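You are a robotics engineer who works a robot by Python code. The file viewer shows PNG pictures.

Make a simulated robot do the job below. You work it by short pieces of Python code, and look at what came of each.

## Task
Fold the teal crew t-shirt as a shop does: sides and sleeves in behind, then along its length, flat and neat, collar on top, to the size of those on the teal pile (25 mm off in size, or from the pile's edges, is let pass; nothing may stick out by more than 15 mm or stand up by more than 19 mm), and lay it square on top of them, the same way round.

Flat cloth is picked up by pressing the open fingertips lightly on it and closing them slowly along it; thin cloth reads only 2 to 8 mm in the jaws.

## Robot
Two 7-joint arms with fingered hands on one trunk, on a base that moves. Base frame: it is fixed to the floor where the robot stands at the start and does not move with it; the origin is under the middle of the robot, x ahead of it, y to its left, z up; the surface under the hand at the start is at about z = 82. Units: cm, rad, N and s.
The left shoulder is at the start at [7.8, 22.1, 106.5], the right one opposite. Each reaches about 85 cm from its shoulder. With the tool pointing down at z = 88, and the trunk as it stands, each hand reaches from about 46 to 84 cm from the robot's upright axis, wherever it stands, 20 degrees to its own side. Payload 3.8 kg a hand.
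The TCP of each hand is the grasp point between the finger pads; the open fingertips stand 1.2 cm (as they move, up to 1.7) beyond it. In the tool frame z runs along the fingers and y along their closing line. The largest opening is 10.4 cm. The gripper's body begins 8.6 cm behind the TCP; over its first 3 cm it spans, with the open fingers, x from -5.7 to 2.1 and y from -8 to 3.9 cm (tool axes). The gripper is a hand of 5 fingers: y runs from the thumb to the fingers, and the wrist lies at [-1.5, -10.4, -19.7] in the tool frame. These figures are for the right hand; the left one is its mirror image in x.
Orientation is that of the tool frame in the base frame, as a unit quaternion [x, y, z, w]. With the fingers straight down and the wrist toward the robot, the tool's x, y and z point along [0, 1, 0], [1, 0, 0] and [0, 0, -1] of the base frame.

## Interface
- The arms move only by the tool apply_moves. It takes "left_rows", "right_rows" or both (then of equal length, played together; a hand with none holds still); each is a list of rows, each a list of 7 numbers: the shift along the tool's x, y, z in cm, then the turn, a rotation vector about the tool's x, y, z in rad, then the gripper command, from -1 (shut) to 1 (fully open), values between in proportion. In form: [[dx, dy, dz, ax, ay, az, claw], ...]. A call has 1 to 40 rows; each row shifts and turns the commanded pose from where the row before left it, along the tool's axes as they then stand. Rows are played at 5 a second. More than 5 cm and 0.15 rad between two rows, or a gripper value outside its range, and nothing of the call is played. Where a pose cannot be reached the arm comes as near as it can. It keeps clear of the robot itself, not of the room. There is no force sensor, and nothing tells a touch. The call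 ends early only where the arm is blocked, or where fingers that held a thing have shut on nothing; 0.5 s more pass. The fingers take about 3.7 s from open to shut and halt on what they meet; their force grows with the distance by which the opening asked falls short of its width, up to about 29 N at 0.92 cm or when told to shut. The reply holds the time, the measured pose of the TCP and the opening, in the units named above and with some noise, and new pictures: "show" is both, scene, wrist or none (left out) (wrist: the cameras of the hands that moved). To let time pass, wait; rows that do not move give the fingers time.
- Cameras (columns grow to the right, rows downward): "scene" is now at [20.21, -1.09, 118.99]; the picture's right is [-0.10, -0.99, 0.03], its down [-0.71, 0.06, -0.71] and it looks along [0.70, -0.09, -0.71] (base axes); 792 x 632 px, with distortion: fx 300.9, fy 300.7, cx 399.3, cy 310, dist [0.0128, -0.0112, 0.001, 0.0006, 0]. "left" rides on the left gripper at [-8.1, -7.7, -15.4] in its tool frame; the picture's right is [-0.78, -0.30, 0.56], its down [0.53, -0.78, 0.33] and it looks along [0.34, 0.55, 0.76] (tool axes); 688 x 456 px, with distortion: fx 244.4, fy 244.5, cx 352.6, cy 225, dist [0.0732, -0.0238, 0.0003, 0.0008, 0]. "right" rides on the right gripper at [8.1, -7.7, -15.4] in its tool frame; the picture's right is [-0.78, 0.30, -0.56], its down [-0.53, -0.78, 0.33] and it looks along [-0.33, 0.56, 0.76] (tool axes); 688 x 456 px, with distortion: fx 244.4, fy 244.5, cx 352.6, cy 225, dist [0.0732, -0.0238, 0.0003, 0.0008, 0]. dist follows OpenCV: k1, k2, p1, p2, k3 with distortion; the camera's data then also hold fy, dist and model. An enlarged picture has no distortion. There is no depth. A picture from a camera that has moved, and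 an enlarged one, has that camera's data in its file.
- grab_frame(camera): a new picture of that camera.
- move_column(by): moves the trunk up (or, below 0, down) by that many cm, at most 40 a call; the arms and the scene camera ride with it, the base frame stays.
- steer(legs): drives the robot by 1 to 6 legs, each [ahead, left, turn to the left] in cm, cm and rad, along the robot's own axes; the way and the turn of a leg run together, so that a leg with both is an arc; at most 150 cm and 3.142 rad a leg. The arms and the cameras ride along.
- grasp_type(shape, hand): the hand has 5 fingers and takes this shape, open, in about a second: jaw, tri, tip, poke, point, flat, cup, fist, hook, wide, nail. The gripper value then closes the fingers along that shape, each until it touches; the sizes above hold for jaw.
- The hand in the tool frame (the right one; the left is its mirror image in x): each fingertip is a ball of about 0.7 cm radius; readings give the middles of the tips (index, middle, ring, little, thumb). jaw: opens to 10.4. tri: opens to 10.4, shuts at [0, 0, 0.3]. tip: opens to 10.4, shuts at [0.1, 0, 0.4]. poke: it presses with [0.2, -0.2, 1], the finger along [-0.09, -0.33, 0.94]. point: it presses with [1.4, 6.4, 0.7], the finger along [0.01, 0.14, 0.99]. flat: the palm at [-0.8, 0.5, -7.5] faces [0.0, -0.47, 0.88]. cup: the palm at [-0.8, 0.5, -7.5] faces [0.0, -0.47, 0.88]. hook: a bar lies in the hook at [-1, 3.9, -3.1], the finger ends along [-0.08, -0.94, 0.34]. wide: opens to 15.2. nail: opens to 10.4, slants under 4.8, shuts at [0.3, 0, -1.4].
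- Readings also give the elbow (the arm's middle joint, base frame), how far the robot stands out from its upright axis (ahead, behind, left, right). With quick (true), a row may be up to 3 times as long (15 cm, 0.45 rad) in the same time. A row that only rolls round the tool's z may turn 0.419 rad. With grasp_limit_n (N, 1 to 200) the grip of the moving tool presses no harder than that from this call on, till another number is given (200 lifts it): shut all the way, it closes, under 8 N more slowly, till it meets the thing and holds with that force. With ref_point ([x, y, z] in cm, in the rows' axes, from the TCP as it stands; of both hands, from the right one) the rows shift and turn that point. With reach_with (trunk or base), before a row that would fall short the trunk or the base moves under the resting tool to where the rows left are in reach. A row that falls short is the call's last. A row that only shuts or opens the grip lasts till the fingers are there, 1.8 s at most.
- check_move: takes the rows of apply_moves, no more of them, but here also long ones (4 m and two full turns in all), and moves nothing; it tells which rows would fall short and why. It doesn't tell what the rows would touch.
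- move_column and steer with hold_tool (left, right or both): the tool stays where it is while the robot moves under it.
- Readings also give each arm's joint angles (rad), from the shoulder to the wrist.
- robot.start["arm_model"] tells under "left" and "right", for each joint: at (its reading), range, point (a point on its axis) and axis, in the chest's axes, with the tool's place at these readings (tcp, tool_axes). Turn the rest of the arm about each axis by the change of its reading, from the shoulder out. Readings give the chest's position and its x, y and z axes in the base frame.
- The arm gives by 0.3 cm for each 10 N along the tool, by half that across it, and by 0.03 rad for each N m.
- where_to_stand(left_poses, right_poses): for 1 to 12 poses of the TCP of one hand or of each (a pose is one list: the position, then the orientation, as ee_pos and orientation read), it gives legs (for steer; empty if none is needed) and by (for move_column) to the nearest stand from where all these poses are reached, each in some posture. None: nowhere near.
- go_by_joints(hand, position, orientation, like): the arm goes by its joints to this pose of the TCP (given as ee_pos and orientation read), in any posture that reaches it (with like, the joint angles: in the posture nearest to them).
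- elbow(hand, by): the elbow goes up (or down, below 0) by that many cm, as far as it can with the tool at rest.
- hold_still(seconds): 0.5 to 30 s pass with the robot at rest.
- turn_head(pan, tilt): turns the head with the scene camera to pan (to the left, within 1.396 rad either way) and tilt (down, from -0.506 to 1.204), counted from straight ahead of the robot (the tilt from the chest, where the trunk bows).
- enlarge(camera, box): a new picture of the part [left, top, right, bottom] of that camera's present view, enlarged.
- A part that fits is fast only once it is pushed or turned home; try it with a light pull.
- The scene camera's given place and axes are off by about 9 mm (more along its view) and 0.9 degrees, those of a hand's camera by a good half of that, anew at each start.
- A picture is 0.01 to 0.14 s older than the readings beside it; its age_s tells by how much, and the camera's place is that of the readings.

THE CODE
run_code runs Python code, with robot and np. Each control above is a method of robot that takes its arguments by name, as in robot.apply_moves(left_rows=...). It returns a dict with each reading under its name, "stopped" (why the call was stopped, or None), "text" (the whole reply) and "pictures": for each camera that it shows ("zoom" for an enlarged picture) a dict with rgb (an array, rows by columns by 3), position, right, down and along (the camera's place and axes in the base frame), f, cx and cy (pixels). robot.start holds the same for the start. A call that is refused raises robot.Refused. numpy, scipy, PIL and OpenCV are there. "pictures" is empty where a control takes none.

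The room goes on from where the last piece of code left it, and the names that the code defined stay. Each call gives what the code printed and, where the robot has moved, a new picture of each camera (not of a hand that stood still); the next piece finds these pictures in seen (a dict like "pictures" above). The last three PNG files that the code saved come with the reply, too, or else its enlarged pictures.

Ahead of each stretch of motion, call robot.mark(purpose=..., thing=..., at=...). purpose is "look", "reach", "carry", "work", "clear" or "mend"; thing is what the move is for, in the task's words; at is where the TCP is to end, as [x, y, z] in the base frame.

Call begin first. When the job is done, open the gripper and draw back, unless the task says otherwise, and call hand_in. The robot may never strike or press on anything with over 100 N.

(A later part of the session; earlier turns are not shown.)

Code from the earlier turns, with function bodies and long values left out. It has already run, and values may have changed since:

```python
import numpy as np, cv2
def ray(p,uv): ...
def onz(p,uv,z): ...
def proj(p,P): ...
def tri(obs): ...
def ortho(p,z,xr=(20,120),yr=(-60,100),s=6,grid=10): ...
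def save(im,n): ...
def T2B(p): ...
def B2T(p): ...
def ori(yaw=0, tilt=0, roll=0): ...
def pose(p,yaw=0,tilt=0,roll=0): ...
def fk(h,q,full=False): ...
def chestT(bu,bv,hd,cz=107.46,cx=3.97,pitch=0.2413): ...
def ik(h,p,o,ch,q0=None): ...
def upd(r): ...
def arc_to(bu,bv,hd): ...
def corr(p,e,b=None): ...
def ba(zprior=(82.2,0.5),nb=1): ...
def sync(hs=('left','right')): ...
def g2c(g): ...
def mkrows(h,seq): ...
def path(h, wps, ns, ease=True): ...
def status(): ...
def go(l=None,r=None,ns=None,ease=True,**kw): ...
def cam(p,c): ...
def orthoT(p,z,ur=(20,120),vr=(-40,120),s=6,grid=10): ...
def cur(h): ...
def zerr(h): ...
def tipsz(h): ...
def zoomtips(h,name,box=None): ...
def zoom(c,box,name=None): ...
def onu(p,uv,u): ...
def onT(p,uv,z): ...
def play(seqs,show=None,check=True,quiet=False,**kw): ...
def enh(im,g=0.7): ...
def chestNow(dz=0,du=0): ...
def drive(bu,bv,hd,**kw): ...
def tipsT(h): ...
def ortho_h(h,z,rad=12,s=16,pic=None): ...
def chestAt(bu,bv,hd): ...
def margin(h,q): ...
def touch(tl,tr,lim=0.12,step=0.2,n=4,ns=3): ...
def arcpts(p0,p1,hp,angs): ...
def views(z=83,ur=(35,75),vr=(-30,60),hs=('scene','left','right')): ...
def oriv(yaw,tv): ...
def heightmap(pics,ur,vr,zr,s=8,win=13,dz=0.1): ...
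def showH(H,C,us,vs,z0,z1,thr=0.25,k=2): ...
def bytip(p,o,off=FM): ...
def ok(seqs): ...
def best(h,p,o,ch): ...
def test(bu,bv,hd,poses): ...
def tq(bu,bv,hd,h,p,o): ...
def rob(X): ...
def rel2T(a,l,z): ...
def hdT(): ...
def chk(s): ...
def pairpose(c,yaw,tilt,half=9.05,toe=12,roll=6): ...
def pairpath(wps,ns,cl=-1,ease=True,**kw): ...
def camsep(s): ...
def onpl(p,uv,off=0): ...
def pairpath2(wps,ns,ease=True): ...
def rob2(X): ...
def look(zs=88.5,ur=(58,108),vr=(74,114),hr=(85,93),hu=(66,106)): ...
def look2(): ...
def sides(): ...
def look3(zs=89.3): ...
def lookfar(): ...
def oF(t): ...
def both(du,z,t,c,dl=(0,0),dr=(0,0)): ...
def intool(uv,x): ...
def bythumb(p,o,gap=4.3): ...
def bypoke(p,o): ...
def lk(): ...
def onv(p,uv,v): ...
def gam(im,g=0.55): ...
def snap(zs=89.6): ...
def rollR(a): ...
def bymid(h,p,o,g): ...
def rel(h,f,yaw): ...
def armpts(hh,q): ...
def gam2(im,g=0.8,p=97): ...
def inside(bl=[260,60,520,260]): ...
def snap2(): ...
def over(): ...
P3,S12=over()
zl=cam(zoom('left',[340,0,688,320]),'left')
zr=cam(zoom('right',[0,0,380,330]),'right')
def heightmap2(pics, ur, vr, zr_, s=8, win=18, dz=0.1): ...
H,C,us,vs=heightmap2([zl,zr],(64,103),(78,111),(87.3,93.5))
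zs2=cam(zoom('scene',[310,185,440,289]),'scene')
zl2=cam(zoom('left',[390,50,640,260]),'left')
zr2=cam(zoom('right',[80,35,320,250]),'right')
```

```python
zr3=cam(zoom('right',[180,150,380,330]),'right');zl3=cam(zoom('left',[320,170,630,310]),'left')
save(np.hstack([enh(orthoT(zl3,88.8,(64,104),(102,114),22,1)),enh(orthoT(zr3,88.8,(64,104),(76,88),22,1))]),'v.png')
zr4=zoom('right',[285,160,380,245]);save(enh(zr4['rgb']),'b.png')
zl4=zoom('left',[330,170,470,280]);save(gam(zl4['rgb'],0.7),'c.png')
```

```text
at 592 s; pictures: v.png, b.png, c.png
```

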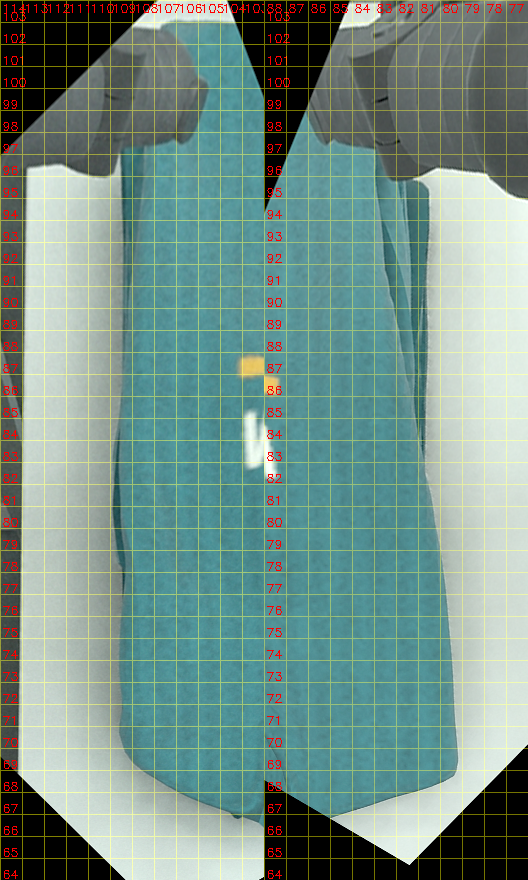

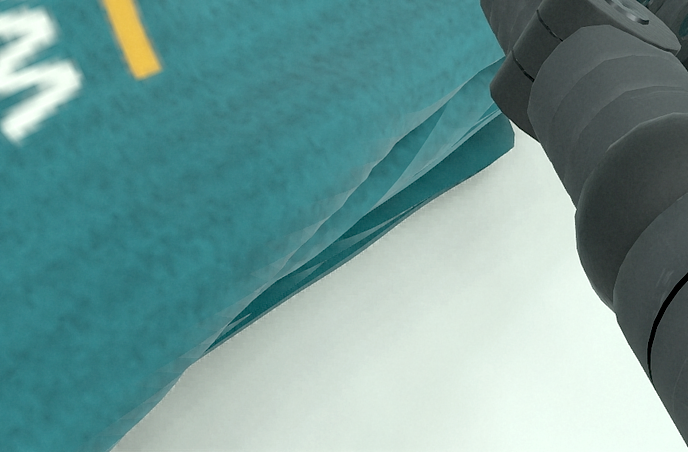

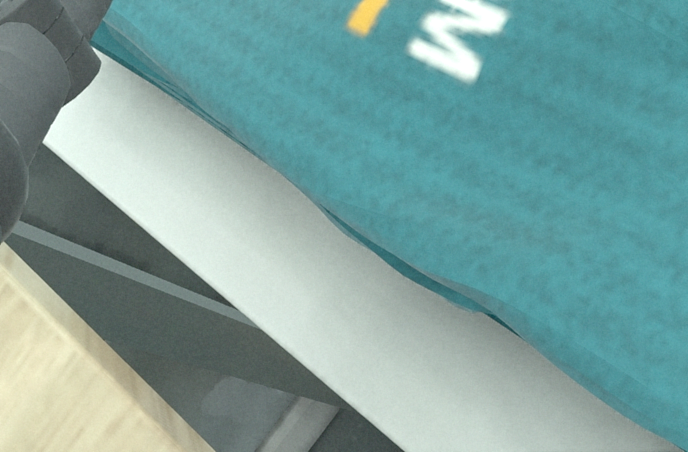

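```python
robot.mark(purpose='clear',thing='teal pile',at=T2B([60,116,104]).tolist())
s={'left':path('left',[((60,116,104),ori(-24,4),1.0)],[9]),'right':path('right',[((60,68,104),ori(24,4),1.0)],[9])}
print(chk(s));play(s)
S13,O13=snap2();save(enh(S13['rgb']),'a.png')
print(np.abs(cv2.GaussianBlur(orthoT(S13,89.6,(64,102),(79,109),10,0),(0,0),2).astype(float)-cv2.GaussianBlur(orthoT(S12,89.6,(64,102),(79,109),10,0),(0,0),2)).mean())
```

```text
every row is in reach
left at [ 60.1  115.97 103.86] err [ 0.1  -0.03 -0.14] rot [ 0.003  0.    -0.   ] gap 9.59 tipz [107.02 106.5  106.89 108.17 108.92]
right at [ 60.08  68.01 103.94] err [ 0.08  0.01 -0.06] rot [-0.001  0.003 -0.005] gap 0.0 tipz [106.99 106.55 106.98 108.05 108.95]
4.022450292397661
at 594 s; pictures: scene, right, left, a.png
```

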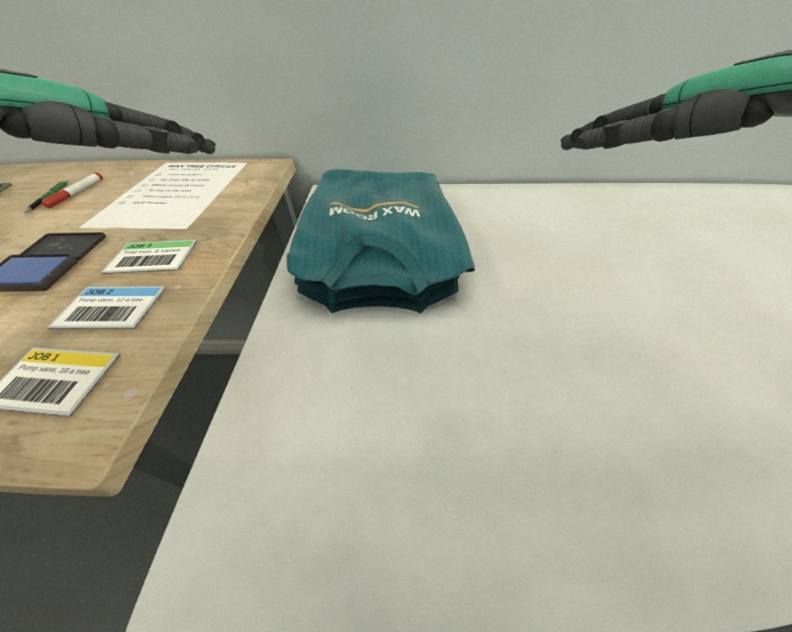

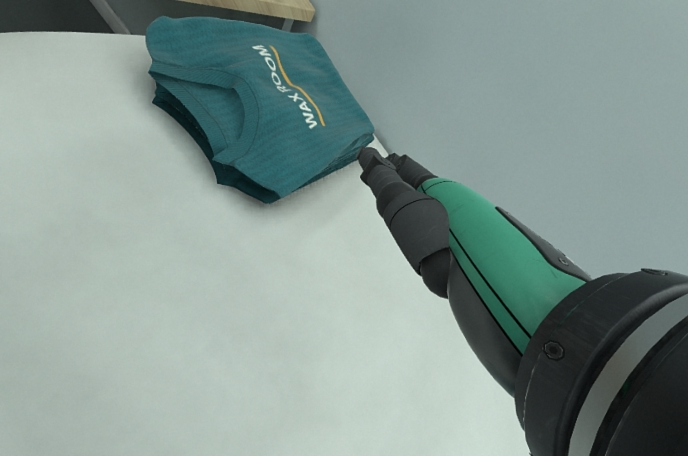

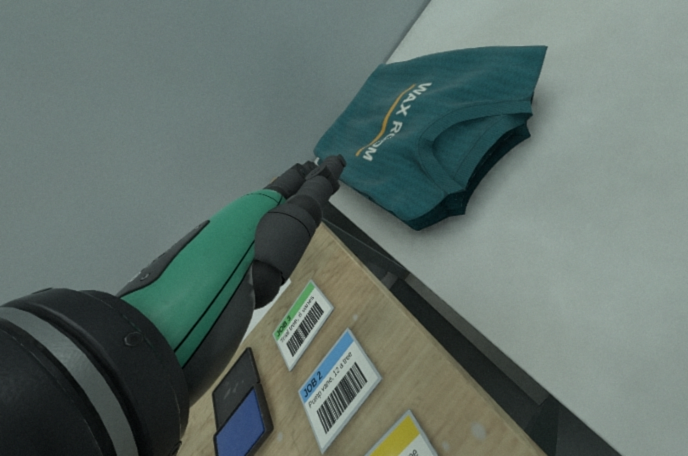

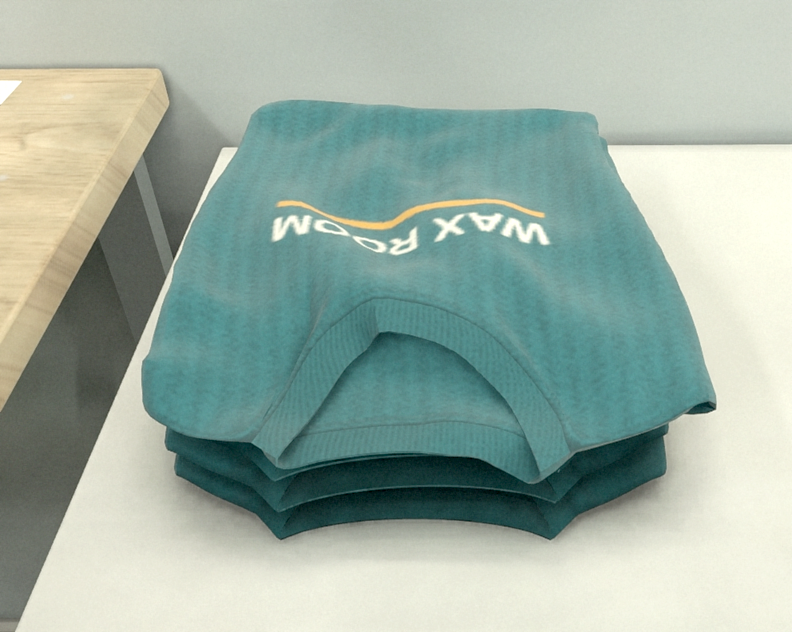

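Request:
hand_in()

```text
Handed in.
```

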